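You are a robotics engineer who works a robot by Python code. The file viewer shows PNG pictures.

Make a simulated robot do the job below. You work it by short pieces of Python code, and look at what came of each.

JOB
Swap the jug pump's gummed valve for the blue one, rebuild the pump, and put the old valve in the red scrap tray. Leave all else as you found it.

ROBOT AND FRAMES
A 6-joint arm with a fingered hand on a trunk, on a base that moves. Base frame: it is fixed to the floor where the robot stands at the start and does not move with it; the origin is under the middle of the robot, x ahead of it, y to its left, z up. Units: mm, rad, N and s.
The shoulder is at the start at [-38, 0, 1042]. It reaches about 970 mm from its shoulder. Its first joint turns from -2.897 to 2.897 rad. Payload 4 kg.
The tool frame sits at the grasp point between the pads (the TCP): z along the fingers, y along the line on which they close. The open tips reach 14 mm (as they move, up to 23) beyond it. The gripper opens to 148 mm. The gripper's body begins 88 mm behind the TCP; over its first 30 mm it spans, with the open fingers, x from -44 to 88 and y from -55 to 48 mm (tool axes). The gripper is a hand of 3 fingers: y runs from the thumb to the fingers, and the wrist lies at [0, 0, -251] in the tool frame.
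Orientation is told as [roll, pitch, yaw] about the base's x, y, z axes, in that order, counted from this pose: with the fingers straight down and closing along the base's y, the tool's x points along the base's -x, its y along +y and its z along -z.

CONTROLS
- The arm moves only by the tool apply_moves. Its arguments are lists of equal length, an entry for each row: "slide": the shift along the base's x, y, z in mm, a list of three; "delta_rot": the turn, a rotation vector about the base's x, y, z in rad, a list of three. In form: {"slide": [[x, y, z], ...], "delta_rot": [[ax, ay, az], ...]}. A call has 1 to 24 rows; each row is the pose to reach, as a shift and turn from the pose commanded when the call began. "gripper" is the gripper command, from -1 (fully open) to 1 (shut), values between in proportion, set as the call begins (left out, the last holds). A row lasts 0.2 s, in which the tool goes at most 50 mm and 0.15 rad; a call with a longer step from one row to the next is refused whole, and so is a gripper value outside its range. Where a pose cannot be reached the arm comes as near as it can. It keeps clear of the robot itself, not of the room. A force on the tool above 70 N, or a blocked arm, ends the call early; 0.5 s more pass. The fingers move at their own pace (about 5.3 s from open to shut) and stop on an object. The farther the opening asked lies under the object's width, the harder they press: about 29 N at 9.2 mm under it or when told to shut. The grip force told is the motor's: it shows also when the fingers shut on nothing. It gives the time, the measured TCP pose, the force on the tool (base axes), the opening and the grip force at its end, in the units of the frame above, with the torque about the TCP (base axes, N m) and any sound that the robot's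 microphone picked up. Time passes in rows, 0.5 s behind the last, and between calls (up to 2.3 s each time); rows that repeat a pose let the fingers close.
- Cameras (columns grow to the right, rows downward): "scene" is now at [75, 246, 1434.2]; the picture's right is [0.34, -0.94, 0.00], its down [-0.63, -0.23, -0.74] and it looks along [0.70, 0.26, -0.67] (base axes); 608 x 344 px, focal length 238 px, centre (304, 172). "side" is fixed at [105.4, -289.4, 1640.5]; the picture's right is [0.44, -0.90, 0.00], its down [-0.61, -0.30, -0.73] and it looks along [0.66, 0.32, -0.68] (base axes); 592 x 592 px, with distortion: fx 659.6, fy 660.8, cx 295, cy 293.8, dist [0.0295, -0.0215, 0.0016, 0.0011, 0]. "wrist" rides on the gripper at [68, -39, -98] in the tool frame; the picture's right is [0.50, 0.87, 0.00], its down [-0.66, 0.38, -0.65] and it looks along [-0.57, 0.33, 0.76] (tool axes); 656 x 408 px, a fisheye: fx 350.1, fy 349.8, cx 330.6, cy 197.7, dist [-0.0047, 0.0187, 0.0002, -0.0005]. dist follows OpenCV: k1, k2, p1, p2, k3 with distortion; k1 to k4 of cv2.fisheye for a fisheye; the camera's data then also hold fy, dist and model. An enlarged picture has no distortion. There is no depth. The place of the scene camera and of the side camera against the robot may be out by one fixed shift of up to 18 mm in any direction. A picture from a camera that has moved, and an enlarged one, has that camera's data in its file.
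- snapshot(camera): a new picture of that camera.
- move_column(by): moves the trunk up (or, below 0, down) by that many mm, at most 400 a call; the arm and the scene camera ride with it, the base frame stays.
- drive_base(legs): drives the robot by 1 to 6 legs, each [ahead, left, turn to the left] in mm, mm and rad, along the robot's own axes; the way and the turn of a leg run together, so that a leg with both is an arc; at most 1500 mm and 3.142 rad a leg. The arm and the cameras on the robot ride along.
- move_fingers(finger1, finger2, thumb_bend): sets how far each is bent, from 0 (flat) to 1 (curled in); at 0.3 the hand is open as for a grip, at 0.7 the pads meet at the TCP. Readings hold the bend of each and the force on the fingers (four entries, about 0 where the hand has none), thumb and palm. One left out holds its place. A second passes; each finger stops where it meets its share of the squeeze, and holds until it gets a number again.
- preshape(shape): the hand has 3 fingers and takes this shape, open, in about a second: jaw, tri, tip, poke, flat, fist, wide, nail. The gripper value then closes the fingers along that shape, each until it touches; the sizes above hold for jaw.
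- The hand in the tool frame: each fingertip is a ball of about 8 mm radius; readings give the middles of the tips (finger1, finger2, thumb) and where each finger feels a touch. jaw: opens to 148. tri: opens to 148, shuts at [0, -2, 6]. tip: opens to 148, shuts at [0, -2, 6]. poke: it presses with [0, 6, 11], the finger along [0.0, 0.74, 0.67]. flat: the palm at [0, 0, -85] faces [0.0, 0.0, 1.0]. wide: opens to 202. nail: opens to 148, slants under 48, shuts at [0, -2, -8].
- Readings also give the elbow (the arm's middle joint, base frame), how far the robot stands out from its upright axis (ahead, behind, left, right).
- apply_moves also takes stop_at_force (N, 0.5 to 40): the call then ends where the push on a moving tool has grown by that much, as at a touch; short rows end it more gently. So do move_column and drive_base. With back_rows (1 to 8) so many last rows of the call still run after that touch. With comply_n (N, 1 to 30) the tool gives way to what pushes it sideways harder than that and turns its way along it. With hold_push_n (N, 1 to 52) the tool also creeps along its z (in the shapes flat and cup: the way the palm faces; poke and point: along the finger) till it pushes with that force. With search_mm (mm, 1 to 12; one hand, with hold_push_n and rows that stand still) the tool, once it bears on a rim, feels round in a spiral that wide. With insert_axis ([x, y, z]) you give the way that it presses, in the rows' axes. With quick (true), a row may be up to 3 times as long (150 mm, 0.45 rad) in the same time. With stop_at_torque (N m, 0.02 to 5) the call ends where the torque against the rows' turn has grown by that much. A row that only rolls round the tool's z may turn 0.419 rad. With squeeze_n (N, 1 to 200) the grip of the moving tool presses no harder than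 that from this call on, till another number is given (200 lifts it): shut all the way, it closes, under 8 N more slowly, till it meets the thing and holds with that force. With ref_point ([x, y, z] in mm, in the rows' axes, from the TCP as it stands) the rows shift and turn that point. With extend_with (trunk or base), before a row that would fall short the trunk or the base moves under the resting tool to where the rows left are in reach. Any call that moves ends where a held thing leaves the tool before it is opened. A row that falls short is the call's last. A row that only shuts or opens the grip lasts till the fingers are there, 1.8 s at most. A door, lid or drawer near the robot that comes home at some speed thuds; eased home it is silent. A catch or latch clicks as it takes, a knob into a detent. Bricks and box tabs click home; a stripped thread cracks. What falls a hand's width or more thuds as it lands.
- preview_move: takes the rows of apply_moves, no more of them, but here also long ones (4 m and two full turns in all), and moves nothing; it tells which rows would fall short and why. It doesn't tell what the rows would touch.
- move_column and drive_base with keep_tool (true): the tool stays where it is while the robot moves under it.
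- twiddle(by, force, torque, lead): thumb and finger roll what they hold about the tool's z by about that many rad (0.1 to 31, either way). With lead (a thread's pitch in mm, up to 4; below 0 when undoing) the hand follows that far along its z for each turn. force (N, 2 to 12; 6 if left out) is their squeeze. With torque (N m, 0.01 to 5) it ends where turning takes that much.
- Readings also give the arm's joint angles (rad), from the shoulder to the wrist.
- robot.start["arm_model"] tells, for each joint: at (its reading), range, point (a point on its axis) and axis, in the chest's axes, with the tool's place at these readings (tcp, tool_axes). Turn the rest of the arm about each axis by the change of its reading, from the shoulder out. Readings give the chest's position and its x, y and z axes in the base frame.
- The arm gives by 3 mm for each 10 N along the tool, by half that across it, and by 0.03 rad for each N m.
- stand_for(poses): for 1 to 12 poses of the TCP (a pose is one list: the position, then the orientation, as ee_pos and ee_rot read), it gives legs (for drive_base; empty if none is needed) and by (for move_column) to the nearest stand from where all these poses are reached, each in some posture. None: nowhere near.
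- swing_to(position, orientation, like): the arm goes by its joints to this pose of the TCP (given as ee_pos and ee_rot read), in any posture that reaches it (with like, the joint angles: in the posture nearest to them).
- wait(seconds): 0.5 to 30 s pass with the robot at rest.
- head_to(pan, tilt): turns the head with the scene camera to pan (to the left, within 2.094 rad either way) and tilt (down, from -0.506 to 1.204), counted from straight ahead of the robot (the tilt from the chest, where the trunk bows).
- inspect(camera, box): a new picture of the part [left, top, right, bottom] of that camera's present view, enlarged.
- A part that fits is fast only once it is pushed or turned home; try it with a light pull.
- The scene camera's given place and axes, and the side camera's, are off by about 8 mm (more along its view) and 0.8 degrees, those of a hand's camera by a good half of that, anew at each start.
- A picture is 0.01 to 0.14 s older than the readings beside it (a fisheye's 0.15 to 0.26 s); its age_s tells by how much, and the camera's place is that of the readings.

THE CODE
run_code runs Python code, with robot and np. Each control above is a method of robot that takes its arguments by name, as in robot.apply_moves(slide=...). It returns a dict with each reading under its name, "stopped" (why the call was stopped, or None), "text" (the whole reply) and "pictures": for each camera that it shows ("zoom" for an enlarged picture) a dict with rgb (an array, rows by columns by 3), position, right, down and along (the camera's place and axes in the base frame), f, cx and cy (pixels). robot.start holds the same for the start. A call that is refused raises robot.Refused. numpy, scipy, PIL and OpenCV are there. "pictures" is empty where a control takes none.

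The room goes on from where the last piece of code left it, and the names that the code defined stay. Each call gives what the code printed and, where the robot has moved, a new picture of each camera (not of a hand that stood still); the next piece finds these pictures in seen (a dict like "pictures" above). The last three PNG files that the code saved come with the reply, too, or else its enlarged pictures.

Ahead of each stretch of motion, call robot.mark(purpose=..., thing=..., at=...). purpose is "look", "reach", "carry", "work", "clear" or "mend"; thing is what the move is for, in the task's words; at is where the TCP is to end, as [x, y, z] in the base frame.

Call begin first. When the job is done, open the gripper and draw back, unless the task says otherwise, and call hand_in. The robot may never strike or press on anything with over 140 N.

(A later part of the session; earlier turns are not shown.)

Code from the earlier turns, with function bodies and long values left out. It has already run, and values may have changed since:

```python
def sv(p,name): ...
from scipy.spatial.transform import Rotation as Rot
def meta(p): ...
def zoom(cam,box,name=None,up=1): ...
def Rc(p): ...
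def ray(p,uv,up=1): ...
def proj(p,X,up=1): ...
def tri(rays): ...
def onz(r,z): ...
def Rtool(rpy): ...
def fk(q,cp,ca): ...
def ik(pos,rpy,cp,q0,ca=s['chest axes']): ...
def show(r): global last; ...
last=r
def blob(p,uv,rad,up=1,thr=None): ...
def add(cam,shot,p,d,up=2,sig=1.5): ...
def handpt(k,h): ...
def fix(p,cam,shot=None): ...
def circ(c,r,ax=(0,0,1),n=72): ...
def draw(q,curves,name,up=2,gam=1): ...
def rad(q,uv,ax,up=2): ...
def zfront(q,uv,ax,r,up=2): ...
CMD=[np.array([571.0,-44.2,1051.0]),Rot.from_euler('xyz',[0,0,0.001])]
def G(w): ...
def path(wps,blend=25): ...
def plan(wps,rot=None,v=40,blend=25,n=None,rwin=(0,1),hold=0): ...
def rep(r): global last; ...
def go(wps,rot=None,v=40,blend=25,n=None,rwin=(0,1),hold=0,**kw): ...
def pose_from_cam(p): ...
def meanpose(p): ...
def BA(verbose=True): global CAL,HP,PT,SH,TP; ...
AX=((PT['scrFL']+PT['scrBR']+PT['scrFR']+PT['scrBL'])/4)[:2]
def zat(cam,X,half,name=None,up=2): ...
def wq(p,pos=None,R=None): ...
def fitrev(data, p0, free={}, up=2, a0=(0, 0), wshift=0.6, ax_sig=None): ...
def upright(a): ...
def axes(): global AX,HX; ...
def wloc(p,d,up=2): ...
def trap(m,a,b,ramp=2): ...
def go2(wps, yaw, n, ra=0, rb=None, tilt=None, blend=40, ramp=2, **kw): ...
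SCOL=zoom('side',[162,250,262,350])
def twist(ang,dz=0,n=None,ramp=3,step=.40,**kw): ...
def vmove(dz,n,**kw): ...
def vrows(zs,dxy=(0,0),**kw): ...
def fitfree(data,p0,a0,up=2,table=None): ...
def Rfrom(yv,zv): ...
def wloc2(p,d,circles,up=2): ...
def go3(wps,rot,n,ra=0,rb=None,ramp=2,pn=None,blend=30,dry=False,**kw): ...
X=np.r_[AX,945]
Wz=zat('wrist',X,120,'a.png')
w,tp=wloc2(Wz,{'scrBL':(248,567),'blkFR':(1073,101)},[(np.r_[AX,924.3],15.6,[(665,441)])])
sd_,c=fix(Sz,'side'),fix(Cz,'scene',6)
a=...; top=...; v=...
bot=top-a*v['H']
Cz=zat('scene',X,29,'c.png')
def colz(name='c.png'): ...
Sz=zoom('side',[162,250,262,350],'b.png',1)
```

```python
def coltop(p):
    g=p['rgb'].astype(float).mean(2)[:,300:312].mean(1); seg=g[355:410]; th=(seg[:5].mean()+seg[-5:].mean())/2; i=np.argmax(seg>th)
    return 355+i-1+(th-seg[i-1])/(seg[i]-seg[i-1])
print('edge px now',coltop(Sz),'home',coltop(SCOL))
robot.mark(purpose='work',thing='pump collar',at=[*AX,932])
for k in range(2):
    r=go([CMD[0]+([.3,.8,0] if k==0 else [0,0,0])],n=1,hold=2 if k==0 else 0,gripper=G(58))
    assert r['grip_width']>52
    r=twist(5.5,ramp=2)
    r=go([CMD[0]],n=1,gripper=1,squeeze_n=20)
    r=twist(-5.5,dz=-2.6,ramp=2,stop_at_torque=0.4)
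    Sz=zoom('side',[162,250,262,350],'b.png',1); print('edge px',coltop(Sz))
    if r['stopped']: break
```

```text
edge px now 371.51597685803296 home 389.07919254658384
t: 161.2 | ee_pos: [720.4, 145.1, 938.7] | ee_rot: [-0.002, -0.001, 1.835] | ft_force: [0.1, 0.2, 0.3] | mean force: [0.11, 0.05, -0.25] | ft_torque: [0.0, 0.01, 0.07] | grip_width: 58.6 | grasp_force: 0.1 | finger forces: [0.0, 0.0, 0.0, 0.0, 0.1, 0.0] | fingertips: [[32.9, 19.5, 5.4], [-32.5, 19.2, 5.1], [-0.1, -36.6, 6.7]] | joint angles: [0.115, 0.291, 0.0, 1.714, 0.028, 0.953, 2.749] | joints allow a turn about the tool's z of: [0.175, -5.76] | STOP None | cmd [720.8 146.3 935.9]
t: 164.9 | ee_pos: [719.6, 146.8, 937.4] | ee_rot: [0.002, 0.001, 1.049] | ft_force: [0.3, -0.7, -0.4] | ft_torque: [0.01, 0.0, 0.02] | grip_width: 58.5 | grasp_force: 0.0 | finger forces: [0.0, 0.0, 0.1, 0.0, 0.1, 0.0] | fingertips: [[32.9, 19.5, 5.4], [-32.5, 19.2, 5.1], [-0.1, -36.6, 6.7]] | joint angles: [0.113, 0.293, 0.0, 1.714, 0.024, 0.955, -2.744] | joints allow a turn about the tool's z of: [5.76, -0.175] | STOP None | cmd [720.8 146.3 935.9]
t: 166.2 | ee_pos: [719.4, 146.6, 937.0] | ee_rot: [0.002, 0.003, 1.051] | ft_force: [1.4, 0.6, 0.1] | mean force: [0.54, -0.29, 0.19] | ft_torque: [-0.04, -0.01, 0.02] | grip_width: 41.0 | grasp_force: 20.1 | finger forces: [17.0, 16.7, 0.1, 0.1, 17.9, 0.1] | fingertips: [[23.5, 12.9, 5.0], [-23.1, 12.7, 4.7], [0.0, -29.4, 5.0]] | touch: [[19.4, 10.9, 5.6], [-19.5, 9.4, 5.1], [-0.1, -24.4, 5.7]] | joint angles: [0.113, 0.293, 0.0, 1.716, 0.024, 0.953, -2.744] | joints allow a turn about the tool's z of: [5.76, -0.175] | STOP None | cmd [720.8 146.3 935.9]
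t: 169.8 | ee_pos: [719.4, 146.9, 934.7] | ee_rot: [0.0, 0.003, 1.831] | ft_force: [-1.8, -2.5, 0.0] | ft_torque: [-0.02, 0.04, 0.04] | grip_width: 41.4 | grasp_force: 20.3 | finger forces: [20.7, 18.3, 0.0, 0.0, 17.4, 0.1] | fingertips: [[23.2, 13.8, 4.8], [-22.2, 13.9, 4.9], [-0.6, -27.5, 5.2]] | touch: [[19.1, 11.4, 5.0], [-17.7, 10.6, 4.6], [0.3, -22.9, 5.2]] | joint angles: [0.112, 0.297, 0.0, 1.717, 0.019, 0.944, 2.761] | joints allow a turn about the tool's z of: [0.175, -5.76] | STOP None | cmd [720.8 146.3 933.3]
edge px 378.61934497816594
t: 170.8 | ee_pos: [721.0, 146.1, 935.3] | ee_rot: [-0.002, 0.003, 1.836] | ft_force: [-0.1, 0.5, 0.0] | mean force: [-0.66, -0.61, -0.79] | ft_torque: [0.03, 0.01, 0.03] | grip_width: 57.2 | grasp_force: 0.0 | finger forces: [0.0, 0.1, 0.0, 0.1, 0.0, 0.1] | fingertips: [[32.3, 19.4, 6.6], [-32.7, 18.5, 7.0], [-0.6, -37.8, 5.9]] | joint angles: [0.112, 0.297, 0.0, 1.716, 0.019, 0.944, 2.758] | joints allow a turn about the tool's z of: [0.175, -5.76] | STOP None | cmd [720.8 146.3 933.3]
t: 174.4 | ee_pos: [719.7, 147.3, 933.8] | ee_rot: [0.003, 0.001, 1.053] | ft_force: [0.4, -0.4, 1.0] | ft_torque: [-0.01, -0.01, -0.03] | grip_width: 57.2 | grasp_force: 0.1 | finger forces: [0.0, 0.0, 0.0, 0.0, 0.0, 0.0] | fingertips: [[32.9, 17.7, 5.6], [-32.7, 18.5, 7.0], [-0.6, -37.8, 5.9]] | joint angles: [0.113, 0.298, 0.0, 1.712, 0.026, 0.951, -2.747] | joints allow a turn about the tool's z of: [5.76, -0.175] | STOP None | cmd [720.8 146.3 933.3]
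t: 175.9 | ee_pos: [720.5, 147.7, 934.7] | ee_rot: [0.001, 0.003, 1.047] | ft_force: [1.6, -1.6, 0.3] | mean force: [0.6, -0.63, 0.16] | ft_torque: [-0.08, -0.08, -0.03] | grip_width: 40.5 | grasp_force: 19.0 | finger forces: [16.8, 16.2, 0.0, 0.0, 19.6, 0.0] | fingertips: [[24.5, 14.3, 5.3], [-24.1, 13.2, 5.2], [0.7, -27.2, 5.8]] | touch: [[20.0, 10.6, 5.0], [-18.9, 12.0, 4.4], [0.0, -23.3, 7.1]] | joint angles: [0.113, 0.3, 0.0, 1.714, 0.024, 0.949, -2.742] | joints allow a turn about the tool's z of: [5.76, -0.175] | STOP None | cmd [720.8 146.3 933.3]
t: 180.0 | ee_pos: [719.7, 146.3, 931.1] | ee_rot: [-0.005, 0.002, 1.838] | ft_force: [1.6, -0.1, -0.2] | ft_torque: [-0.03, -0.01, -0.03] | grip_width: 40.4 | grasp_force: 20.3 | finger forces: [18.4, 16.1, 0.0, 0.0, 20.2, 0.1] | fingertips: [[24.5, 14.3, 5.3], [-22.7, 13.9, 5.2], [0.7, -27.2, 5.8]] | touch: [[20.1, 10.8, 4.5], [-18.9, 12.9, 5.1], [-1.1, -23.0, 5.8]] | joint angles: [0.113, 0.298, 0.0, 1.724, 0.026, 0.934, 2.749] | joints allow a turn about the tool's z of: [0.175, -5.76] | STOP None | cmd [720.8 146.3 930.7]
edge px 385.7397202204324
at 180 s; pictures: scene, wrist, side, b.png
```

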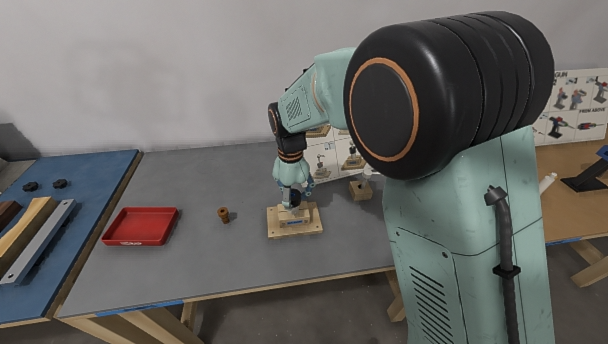

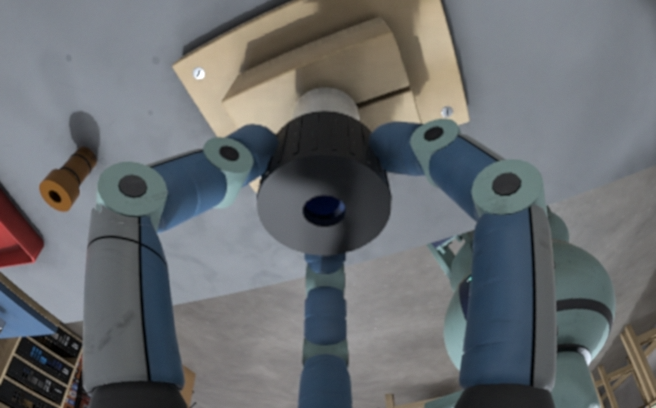

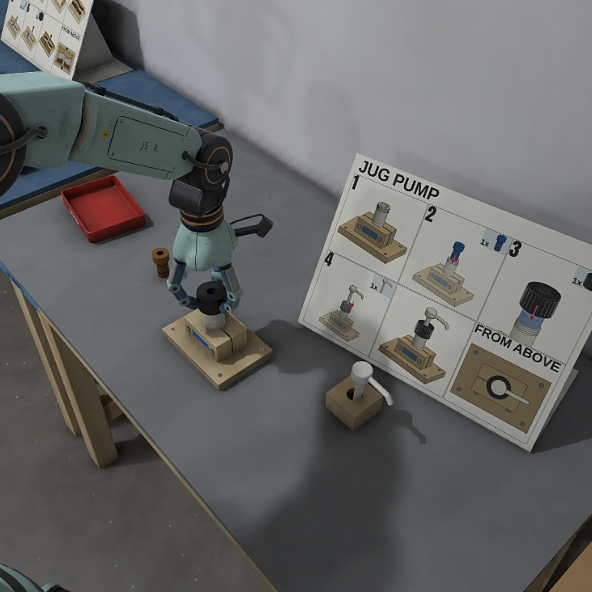

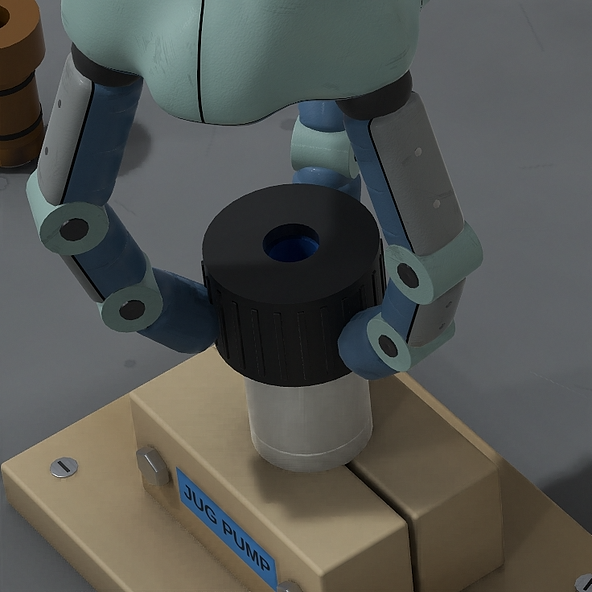

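```python
def twrows(angs,dzs=None,**kw):
    ax=CMD[1].apply([0,0,1]); y0=last['joint angles'][6]; k=3/(2*np.pi)
    r=robot.apply_moves(slide=[(ax*k*t).tolist() for t in angs],delta_rot=[(ax*t).tolist() for t in angs],**kw)
    t=angs[-1] if not r['stopped'] else y0-r['joint angles'][6]
    CMD[0]=CMD[0]+ax*k*t; CMD[1]=Rot.from_rotvec(ax*t)*CMD[1]
    return rep(r)
robot.mark(purpose='work',thing='pump collar',at=[*AX,930])
r=go([CMD[0]],n=1,gripper=G(58))
assert r['grip_width']>52
r=twist(5.5,ramp=2)
r=go([CMD[0]],n=1,gripper=1,squeeze_n=29)
angs=-np.cumsum([.1,.25,.38,.38,.38,.3,.2,.13]+[.08]*14)
r=twrows(list(angs),stop_at_torque=0.5)
Sz=zoom('side',[162,250,262,350],'b.png',1); print('edge px',coltop(Sz))
```

```text
t: 181.6 | ee_pos: [720.5, 146.2, 932.3] | ee_rot: [-0.005, 0.001, 1.838] | ft_force: [0.1, -0.2, 0.3] | mean force: [0.28, -0.21, -1.49] | ft_torque: [0.0, 0.01, 0.04] | grip_width: 58.6 | grasp_force: 0.0 | finger forces: [0.0, 0.1, 0.1, 0.1, 0.0, 0.2] | fingertips: [[31.5, 18.8, 5.7], [-31.3, 18.7, 5.2], [0.5, -36.4, 5.8]] | joint angles: [0.115, 0.297, 0.0, 1.724, 0.028, 0.935, 2.747] | joints allow a turn about the tool's z of: [0.175, -5.76] | STOP None | cmd [720.8 146.3 930.7]
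t: 185.2 | ee_pos: [719.8, 146.2, 932.1] | ee_rot: [0.005, -0.002, 1.054] | ft_force: [0.2, -0.1, 0.3] | ft_torque: [-0.01, -0.01, 0.03] | grip_width: 58.6 | grasp_force: 0.0 | finger forces: [0.0, 0.0, 0.0, 0.0, 0.0, 0.0] | fingertips: [[31.5, 18.8, 5.7], [-31.3, 18.7, 5.2], [0.5, -36.4, 5.8]] | joint angles: [0.115, 0.302, 0.0, 1.717, 0.03, 0.944, -2.754] | joints allow a turn about the tool's z of: [5.76, -0.175] | STOP None | cmd [720.8 146.3 930.7]
t: 186.6 | ee_pos: [720.0, 146.0, 931.6] | ee_rot: [0.004, -0.003, 1.051] | ft_force: [-0.1, 0.5, 0.1] | mean force: [0.26, -0.21, 0.19] | ft_torque: [-0.03, -0.04, 0.01] | grip_width: 40.7 | grasp_force: 29.2 | finger forces: [21.0, 20.4, 0.0, 0.0, 21.8, 0.0] | fingertips: [[23.4, 13.5, 5.2], [-22.3, 13.6, 4.6], [-0.4, -27.2, 4.2]] | touch: [[18.1, 10.8, 5.2], [-18.8, 11.5, 5.4], [0.8, -23.7, 5.1]] | joint angles: [0.115, 0.302, 0.0, 1.717, 0.03, 0.941, -2.751] | joints allow a turn about the tool's z of: [5.76, -0.175] | STOP None | cmd [720.8 146.3 930.7]
t: 191.4 | ee_pos: [719.9, 144.5, 930.5] | ee_rot: [0.0, -0.002, -1.908] | ft_force: [0.8, -1.1, -0.8] | ft_torque: [0.03, -0.04, 0.44] | grip_width: 41.0 | grasp_force: 29.3 | finger forces: [30.5, 25.7, 0.0, 0.1, 28.9, 0.1] | fingertips: [[24.7, 11.9, 5.4], [-20.5, 15.8, 4.5], [-0.4, -27.1, 5.1]] | touch: [[21.5, 10.7, 5.1], [-17.6, 13.1, 5.1], [0.8, -21.7, 5.0]] | joint angles: [0.115, 0.302, 0.0, 1.724, 0.024, 0.932, 0.211] | joints allow a turn about the tool's z of: [2.793, -3.142] | stopped in row 20: the torque grew by the amount asked; the commanded pose is now the measured one | STOP stopped in row 20: the torque grew by the amount asked; the commanded pose is now the measured one | cmd [720.8   146.3   929.286]
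edge px 389.5239043824701
at 191 s; pictures: scene, wrist, side, b.png
```

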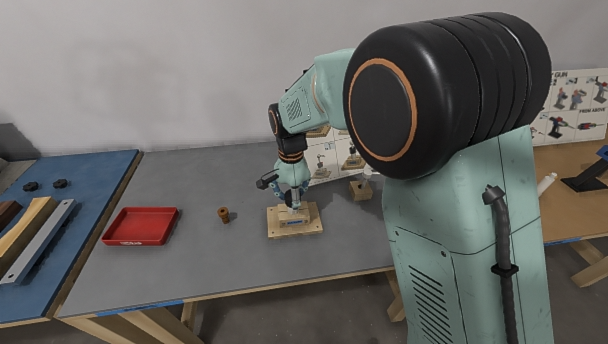

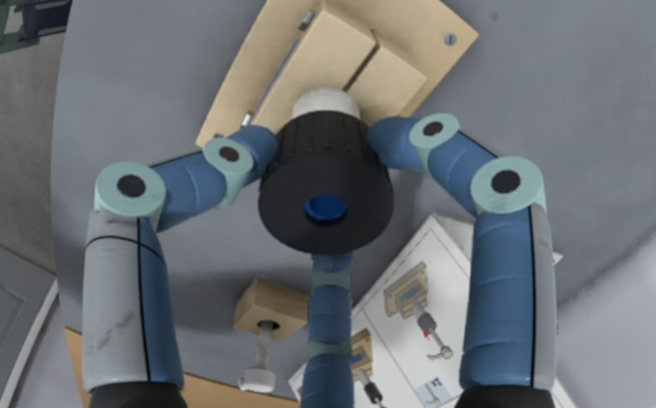

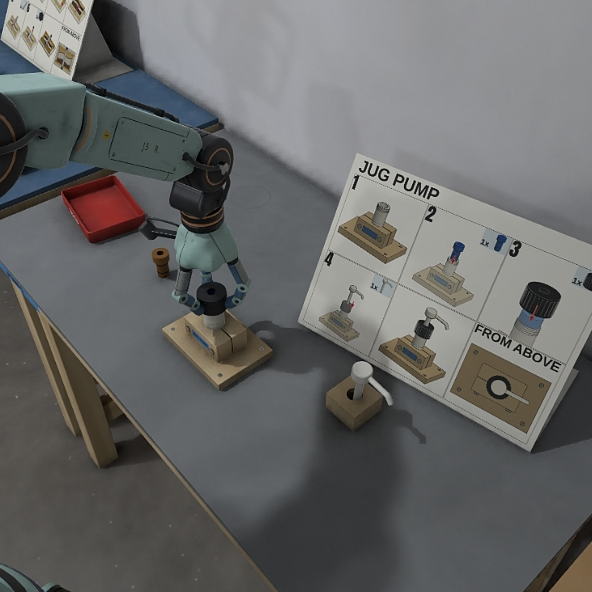

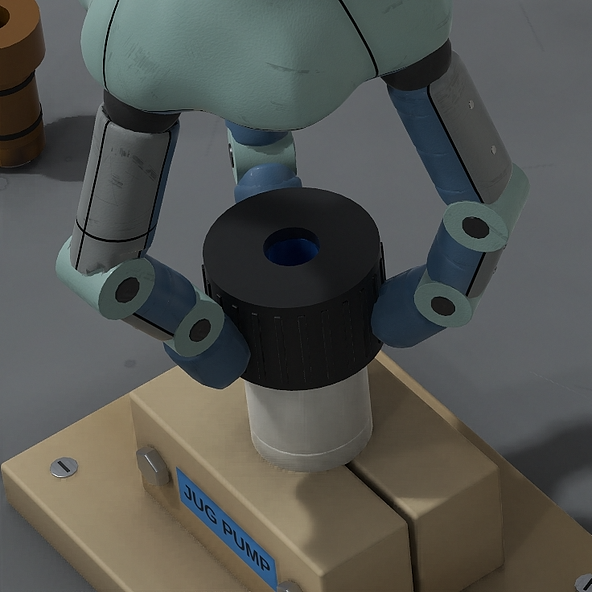

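```python
CMD[0]=np.array([720.3,145.2,930.3]); CMD[1]=Rot.from_euler('xyz',last['ee_rot'])
X=np.array([698,-125,880])
Sz=zat('side',X,50,'b.png');Cz=zat('scene',X,29,'c.png')
```

```text
at 191 s; pictures: b.png, c.png
```

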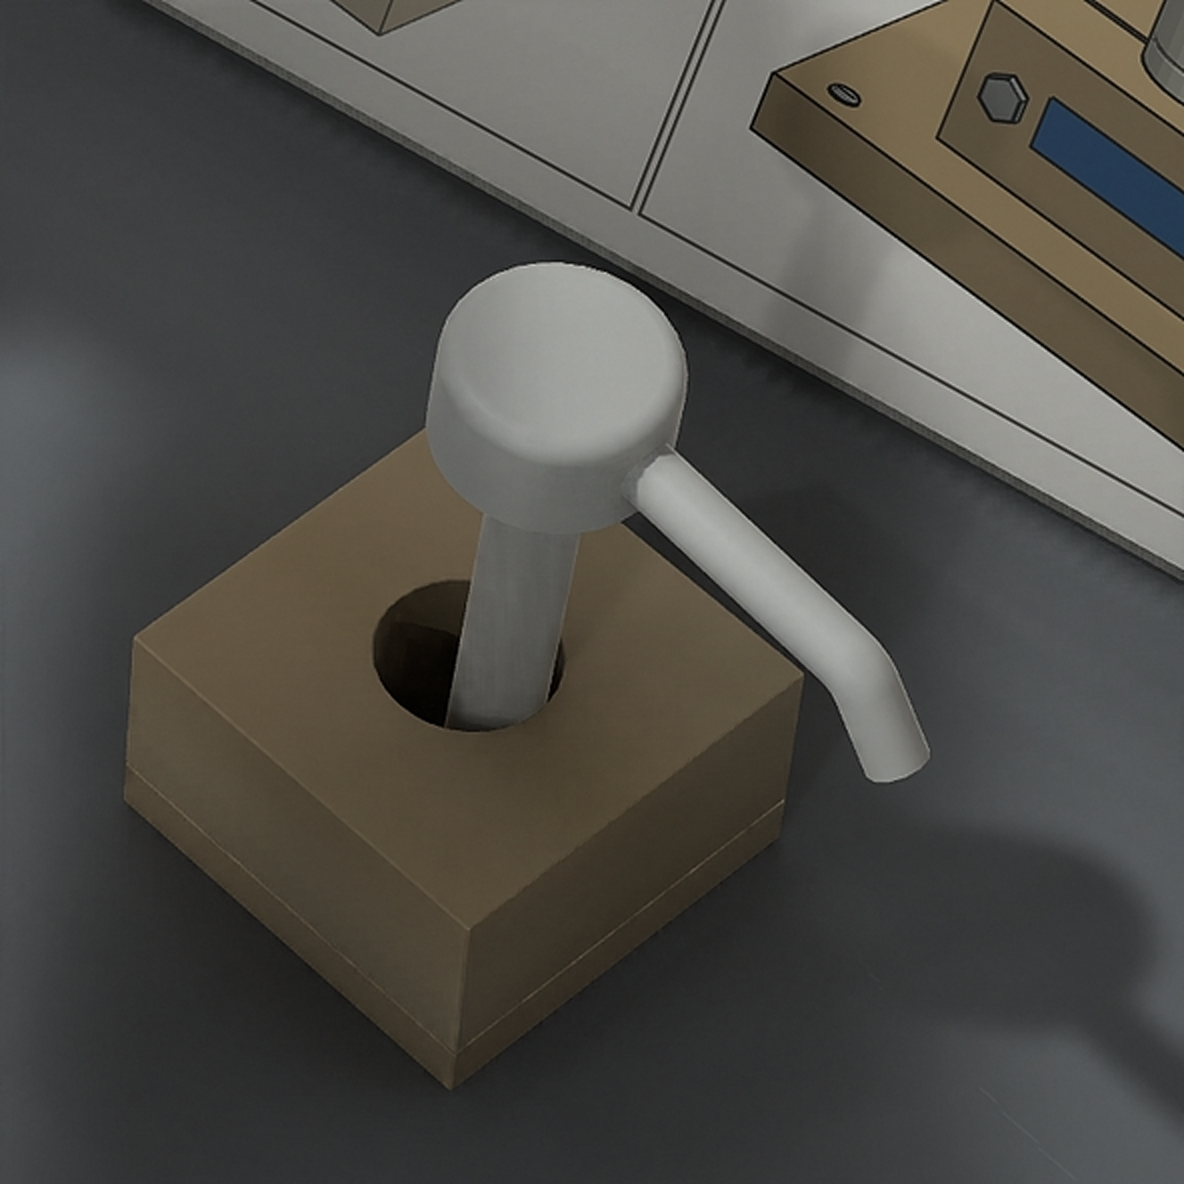

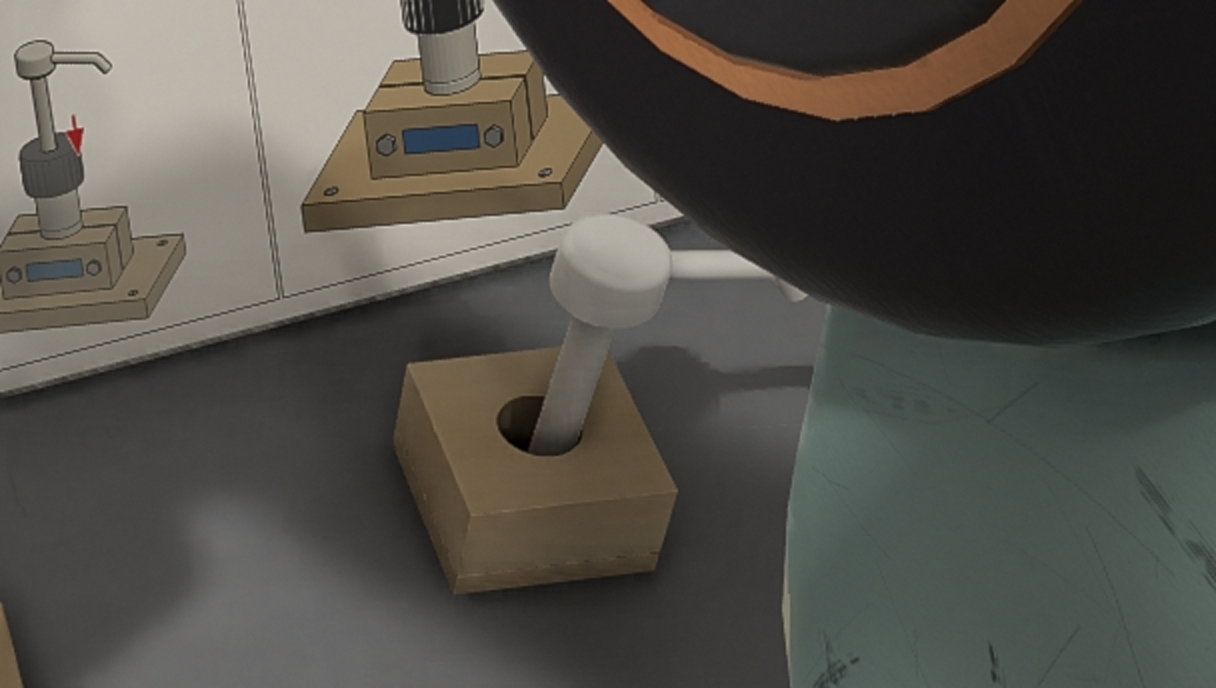

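```python
sd_,c=fix(Sz,'side'),fix(Cz,'scene',6)
ptop,pa,v,ws=fitrev([(sd_,0,'side',0,6.05,[(482,520),(578,540),(448,715),(549,695)]),(sd_,0,'side',0,15,[(431,390),(684,410)]),(sd_,0,'c',16.7,15,[(555,534),(480,510),(610,525)]),(sd_,0,'pt',0,0,[(564,357)]),
(c,0,'side',0,6.05,[(568,330),(611,340),(533,440),(580,440)]),(c,0,'side',0,15,[(553,268),(667,280)]),(c,0,'c',16.7,15,[(610,328)]),(c,0,'pt',0,0,[(615,249)])],[700,-116,922],{})
tip=tri([ray(sd_,(897,766),2),ray(c,(797,290),2)])[0]; print(tip,np.degrees(np.arctan2(*(tip-ptop)[1::-1])),'foot',ptop-pa*93.8)
RP=upright(pa).inv()*Rot.from_euler('xyz',[0,0,-1.45]); PP=ptop-pa*2.0
robot.mark(purpose='clear',thing='pump collar',at=[*AX,985])
r=go([CMD[0]],n=1,gripper=G(60))
assert r['grip_width']>54
robot.mark(purpose='reach',thing='pump plunger',at=list(PP))
r=go([[*CMD[0][:2],995],PP+pa*75,PP+pa*28],rot=RP,v=40,blend=35)
Wz=zat('wrist',ptop-pa*25,100,'a.png');Sz=zoom('side',[162,250,262,350],'b.png',1); print('edge px',coltop(Sz))
```

```text
ref [ 698.961 -117.501  921.36 ] axis [-0.016 -0.053  0.998] wshift [0. 0. 0.] {} rms 1.1 sd [0.254 0.124 0.31  0.006 0.003]
[ 677.377 -170.507  896.448] -112.15659379135984 foot [ 700.431 -112.558  827.702]
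t: 192.6 | ee_pos: [719.6, 144.4, 930.6] | ee_rot: [0.004, -0.002, -1.922] | ft_force: [0.6, 0.1, -0.2] | mean force: [0.0, -0.04, -0.11] | ft_torque: [0.0, 0.0, 0.02] | grip_width: 59.7 | grasp_force: 0.0 | finger forces: [0.1, 0.0, 0.0, 0.0, 0.0, 0.0] | fingertips: [[33.2, 19.2, 5.5], [-33.0, 19.1, 6.4], [-0.9, -37.7, 5.0]] | joint angles: [0.115, 0.302, 0.0, 1.724, 0.024, 0.932, 0.225] | joints allow a turn about the tool's z of: [2.793, -3.142] | STOP None | cmd [720.3 145.2 930.3]
t: 195.9 | ee_pos: [696.8, -119.2, 947.9] | ee_rot: [0.021, 0.052, -1.47] | ft_force: [-0.2, 0.2, -0.2] | ft_torque: [-0.02, 0.02, 0.0] | grip_width: 59.9 | grasp_force: 0.0 | finger forces: [0.1, 0.0, 0.1, 0.0, 0.1, 0.1] | fingertips: [[33.2, 19.2, 5.5], [-33.0, 19.1, 6.4], [-0.9, -37.7, 5.0]] | joint angles: [0.646, 0.501, 0.0, 1.381, 0.18, 1.14, -0.813] | joints allow a turn about the tool's z of: [3.84, -2.094] | STOP None | cmd [ 698.554 -118.871  947.32 ]
edge px 389.3499200852424
at 196 s; pictures: scene, wrist, side, a.png, b.png
```

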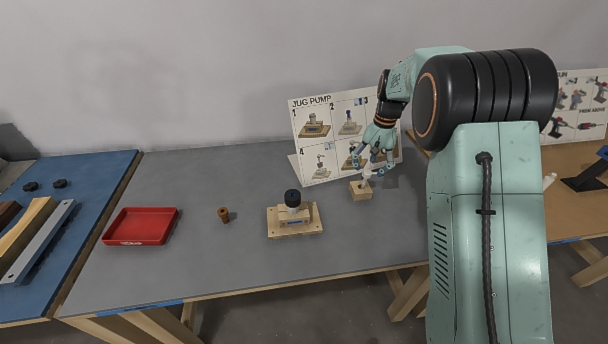

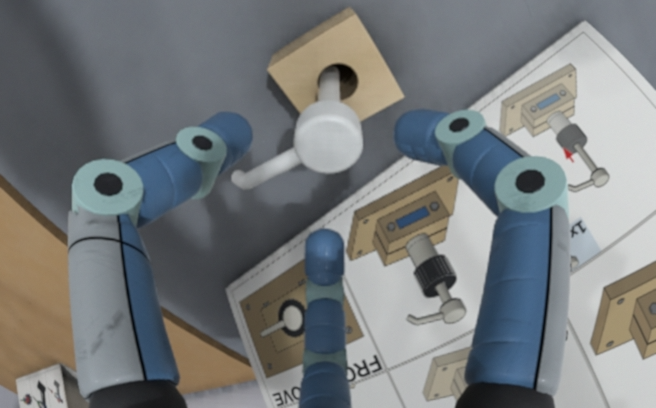

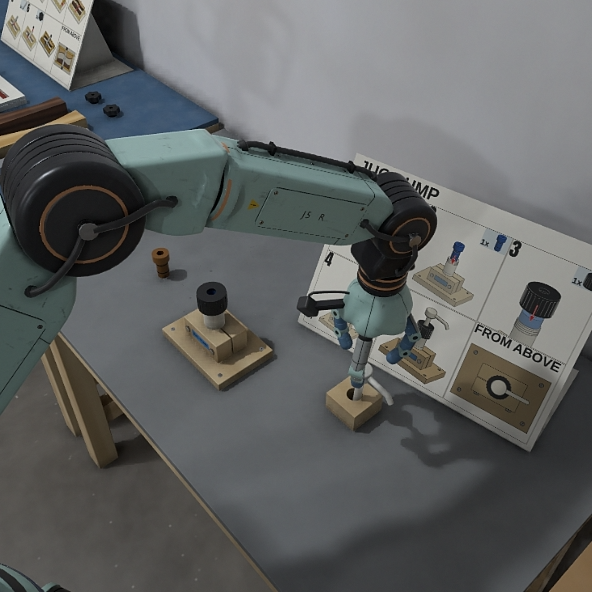

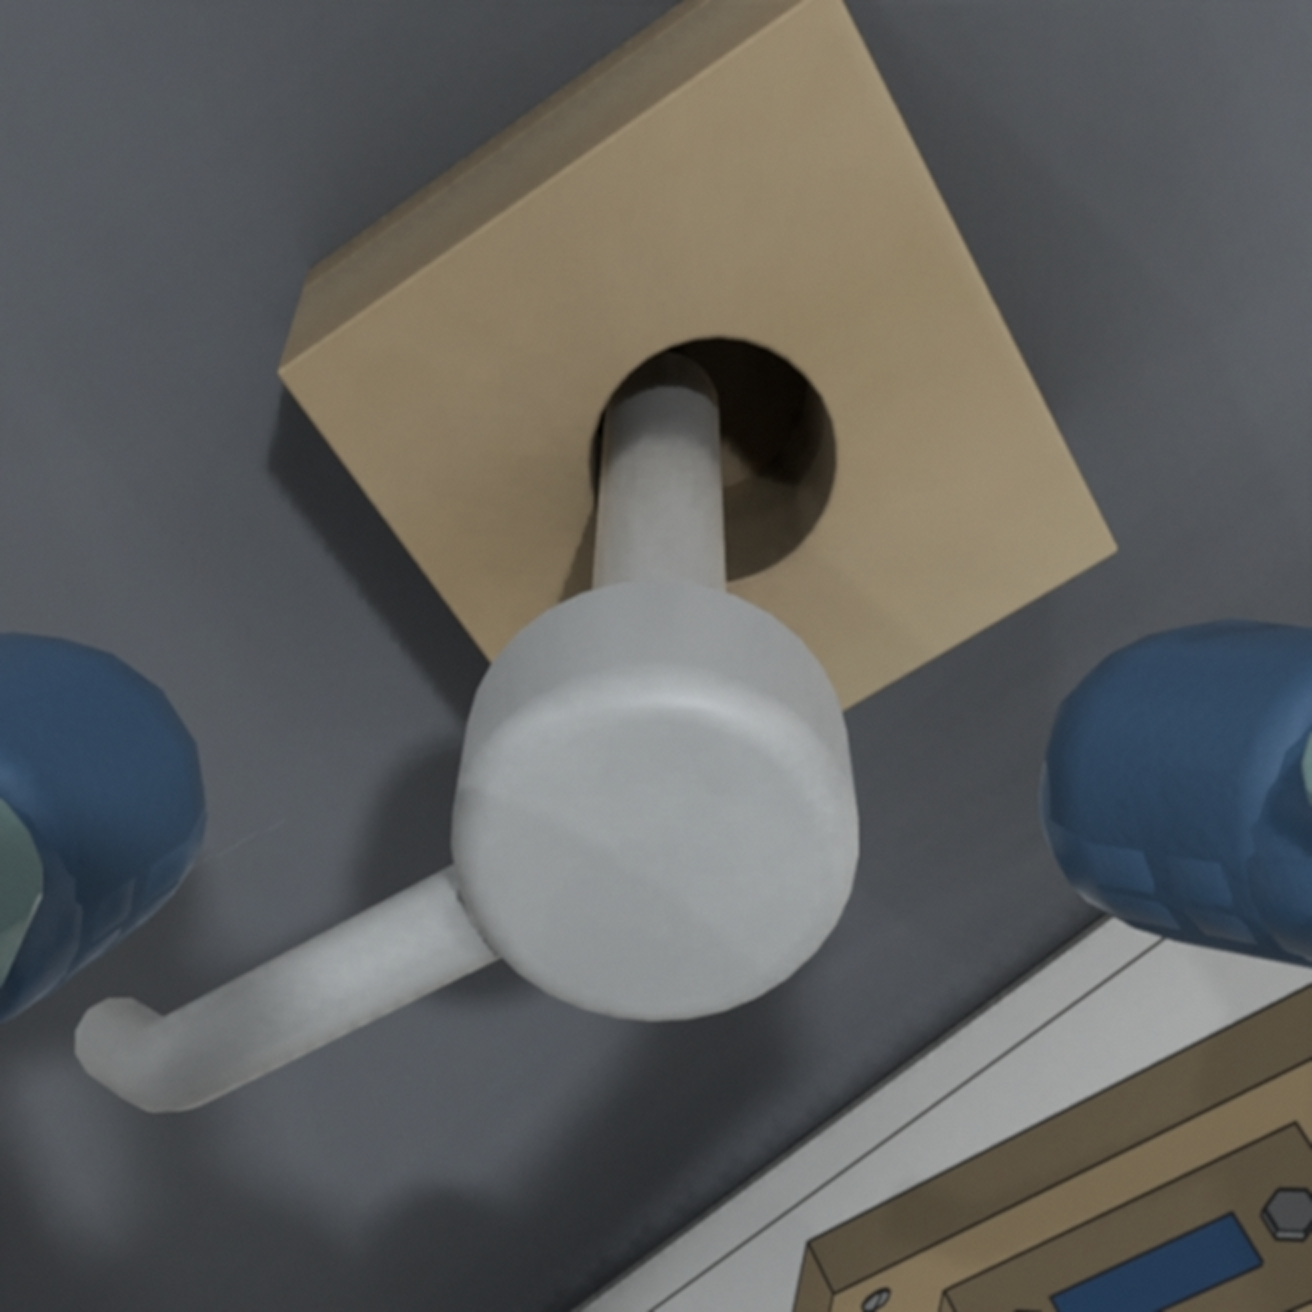

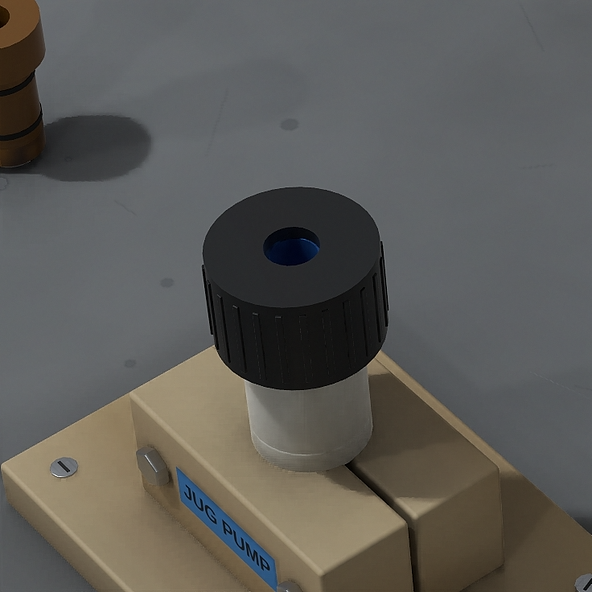

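```python
w,tp=wloc(Wz,{'hFR':(278,373),'hBL':(1118,548)})
CMD[1]=Rot.from_euler('xyz',last['ee_rot'])
PP=ptop-pa*3.0; tg=CMD[0]+PP-tp; print(tg); assert np.linalg.norm(tg-PP)<3.5
robot.mark(purpose='reach',thing='pump plunger',at=list(PP))
r=go([tg],rot=RP,v=14)
r=go([CMD[0]],n=1,hold=6,gripper=1,squeeze_n=6)
Wz=zat('wrist',ptop-pa*25,100,'a.png',1)
```

```text
tool [ 697.501 -120.64   947.396] d [ 0.146 -1.138 -0.047 -0.285 -0.281 -0.937] rms 0.67
[ 700.062 -115.573  918.288]
t: 197.0 | ee_pos: [701.2, -114.8, 917.0] | ee_rot: [0.022, 0.052, -1.446] | ft_force: [-0.3, -0.1, 0.3] | ft_torque: [0.01, 0.02, 0.0] | grip_width: 59.9 | grasp_force: 0.1 | finger forces: [0.0, 0.0, 0.0, 0.1, 0.0, 0.0] | fingertips: [[33.2, 19.2, 5.5], [-33.0, 19.1, 6.4], [-0.9, -37.7, 5.0]] | joint angles: [0.63, 0.532, 0.0, 1.414, 0.182, 1.073, -0.834] | joints allow a turn about the tool's z of: [3.84, -2.094] | STOP None | cmd [ 700.062 -115.573  918.288]
t: 200.2 | ee_pos: [701.1, -114.8, 917.2] | ee_rot: [0.022, 0.052, -1.446] | ft_force: [-0.6, 0.5, 0.2] | mean force: [0.12, -0.06, 0.29] | ft_torque: [0.02, 0.0, 0.02] | grip_width: 23.8 | grasp_force: 3.9 | finger forces: [3.2, 4.3, 0.0, 0.1, 4.3, 0.0] | fingertips: [[18.2, 10.7, 6.1], [-18.5, 11.3, 6.4], [0.3, -19.3, 6.1]] | touch: [[14.3, 8.6, 6.1], [-14.1, 8.0, 6.5], [0.1, -12.9, 6.6]] | joint angles: [0.63, 0.532, 0.0, 1.415, 0.182, 1.073, -0.834] | joints allow a turn about the tool's z of: [3.84, -2.094] | STOP None | cmd [ 700.062 -115.573  918.288]
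at 200 s; pictures: scene, wrist, side, a.png
```

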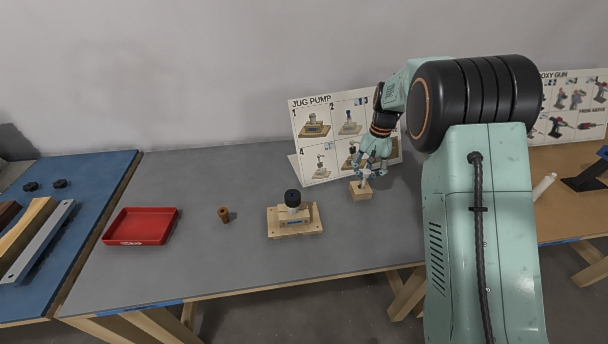

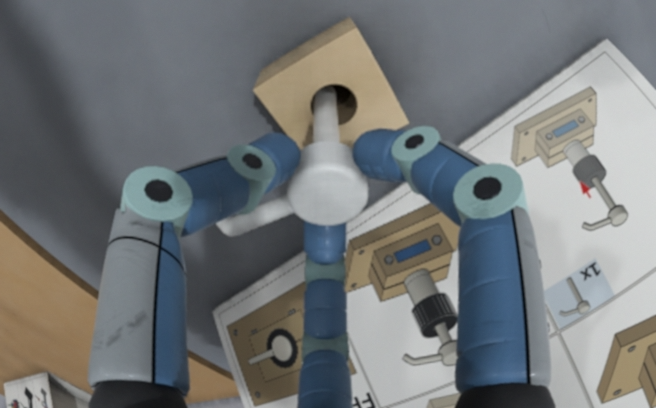

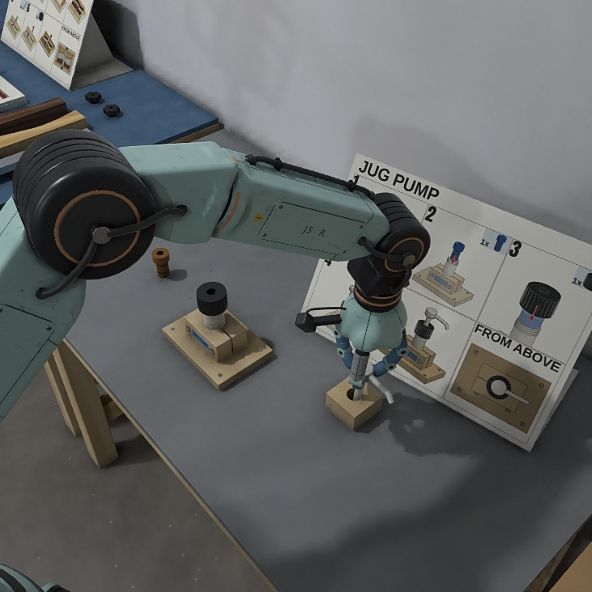

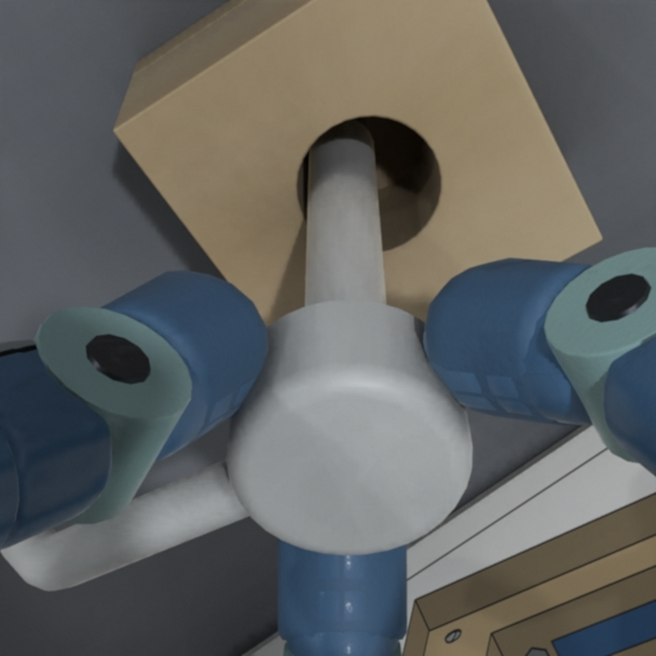

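```python
robot.mark(purpose='carry',thing='pump plunger',at=[*AX,985])
r=go([CMD[0]+[2,4,140],[721,146,1062],[721,146,1039]],rot=[0,0,-1.455],v=32,blend=60,rwin=(.3,.85),gripper=1,squeeze_n=22)
X=CMD[0]-[0,0,52]
Wz=zat('wrist',X-[0,0,25],100,'a.png');Sz=zat('side',X,50,'b.png');Cz=zat('scene',X,29,'c.png')
```

```text
t: 204.4 | ee_pos: [720.2, 145.2, 1039.7] | ee_rot: [0.0, 0.002, -1.457] | ft_force: [0.0, 0.2, -0.6] | ft_torque: [-0.01, 0.01, 0.0] | grip_width: 24.4 | grasp_force: 15.6 | finger forces: [13.0, 14.5, 0.1, 0.0, 14.7, 0.0] | fingertips: [[17.3, 10.6, 4.8], [-18.3, 10.4, 4.9], [0.0, -16.9, 4.5]] | touch: [[12.2, 8.5, 4.8], [-13.5, 7.9, 6.1], [0.4, -12.2, 6.2]] | joint angles: [0.12, 0.192, 0.0, 1.56, 0.026, 1.208, -0.241] | joints allow a turn about the tool's z of: [3.142, -2.618] | STOP None | cmd [ 721.  146. 1039.]
at 204 s; pictures: scene, wrist, side, a.png, b.png, c.png
```

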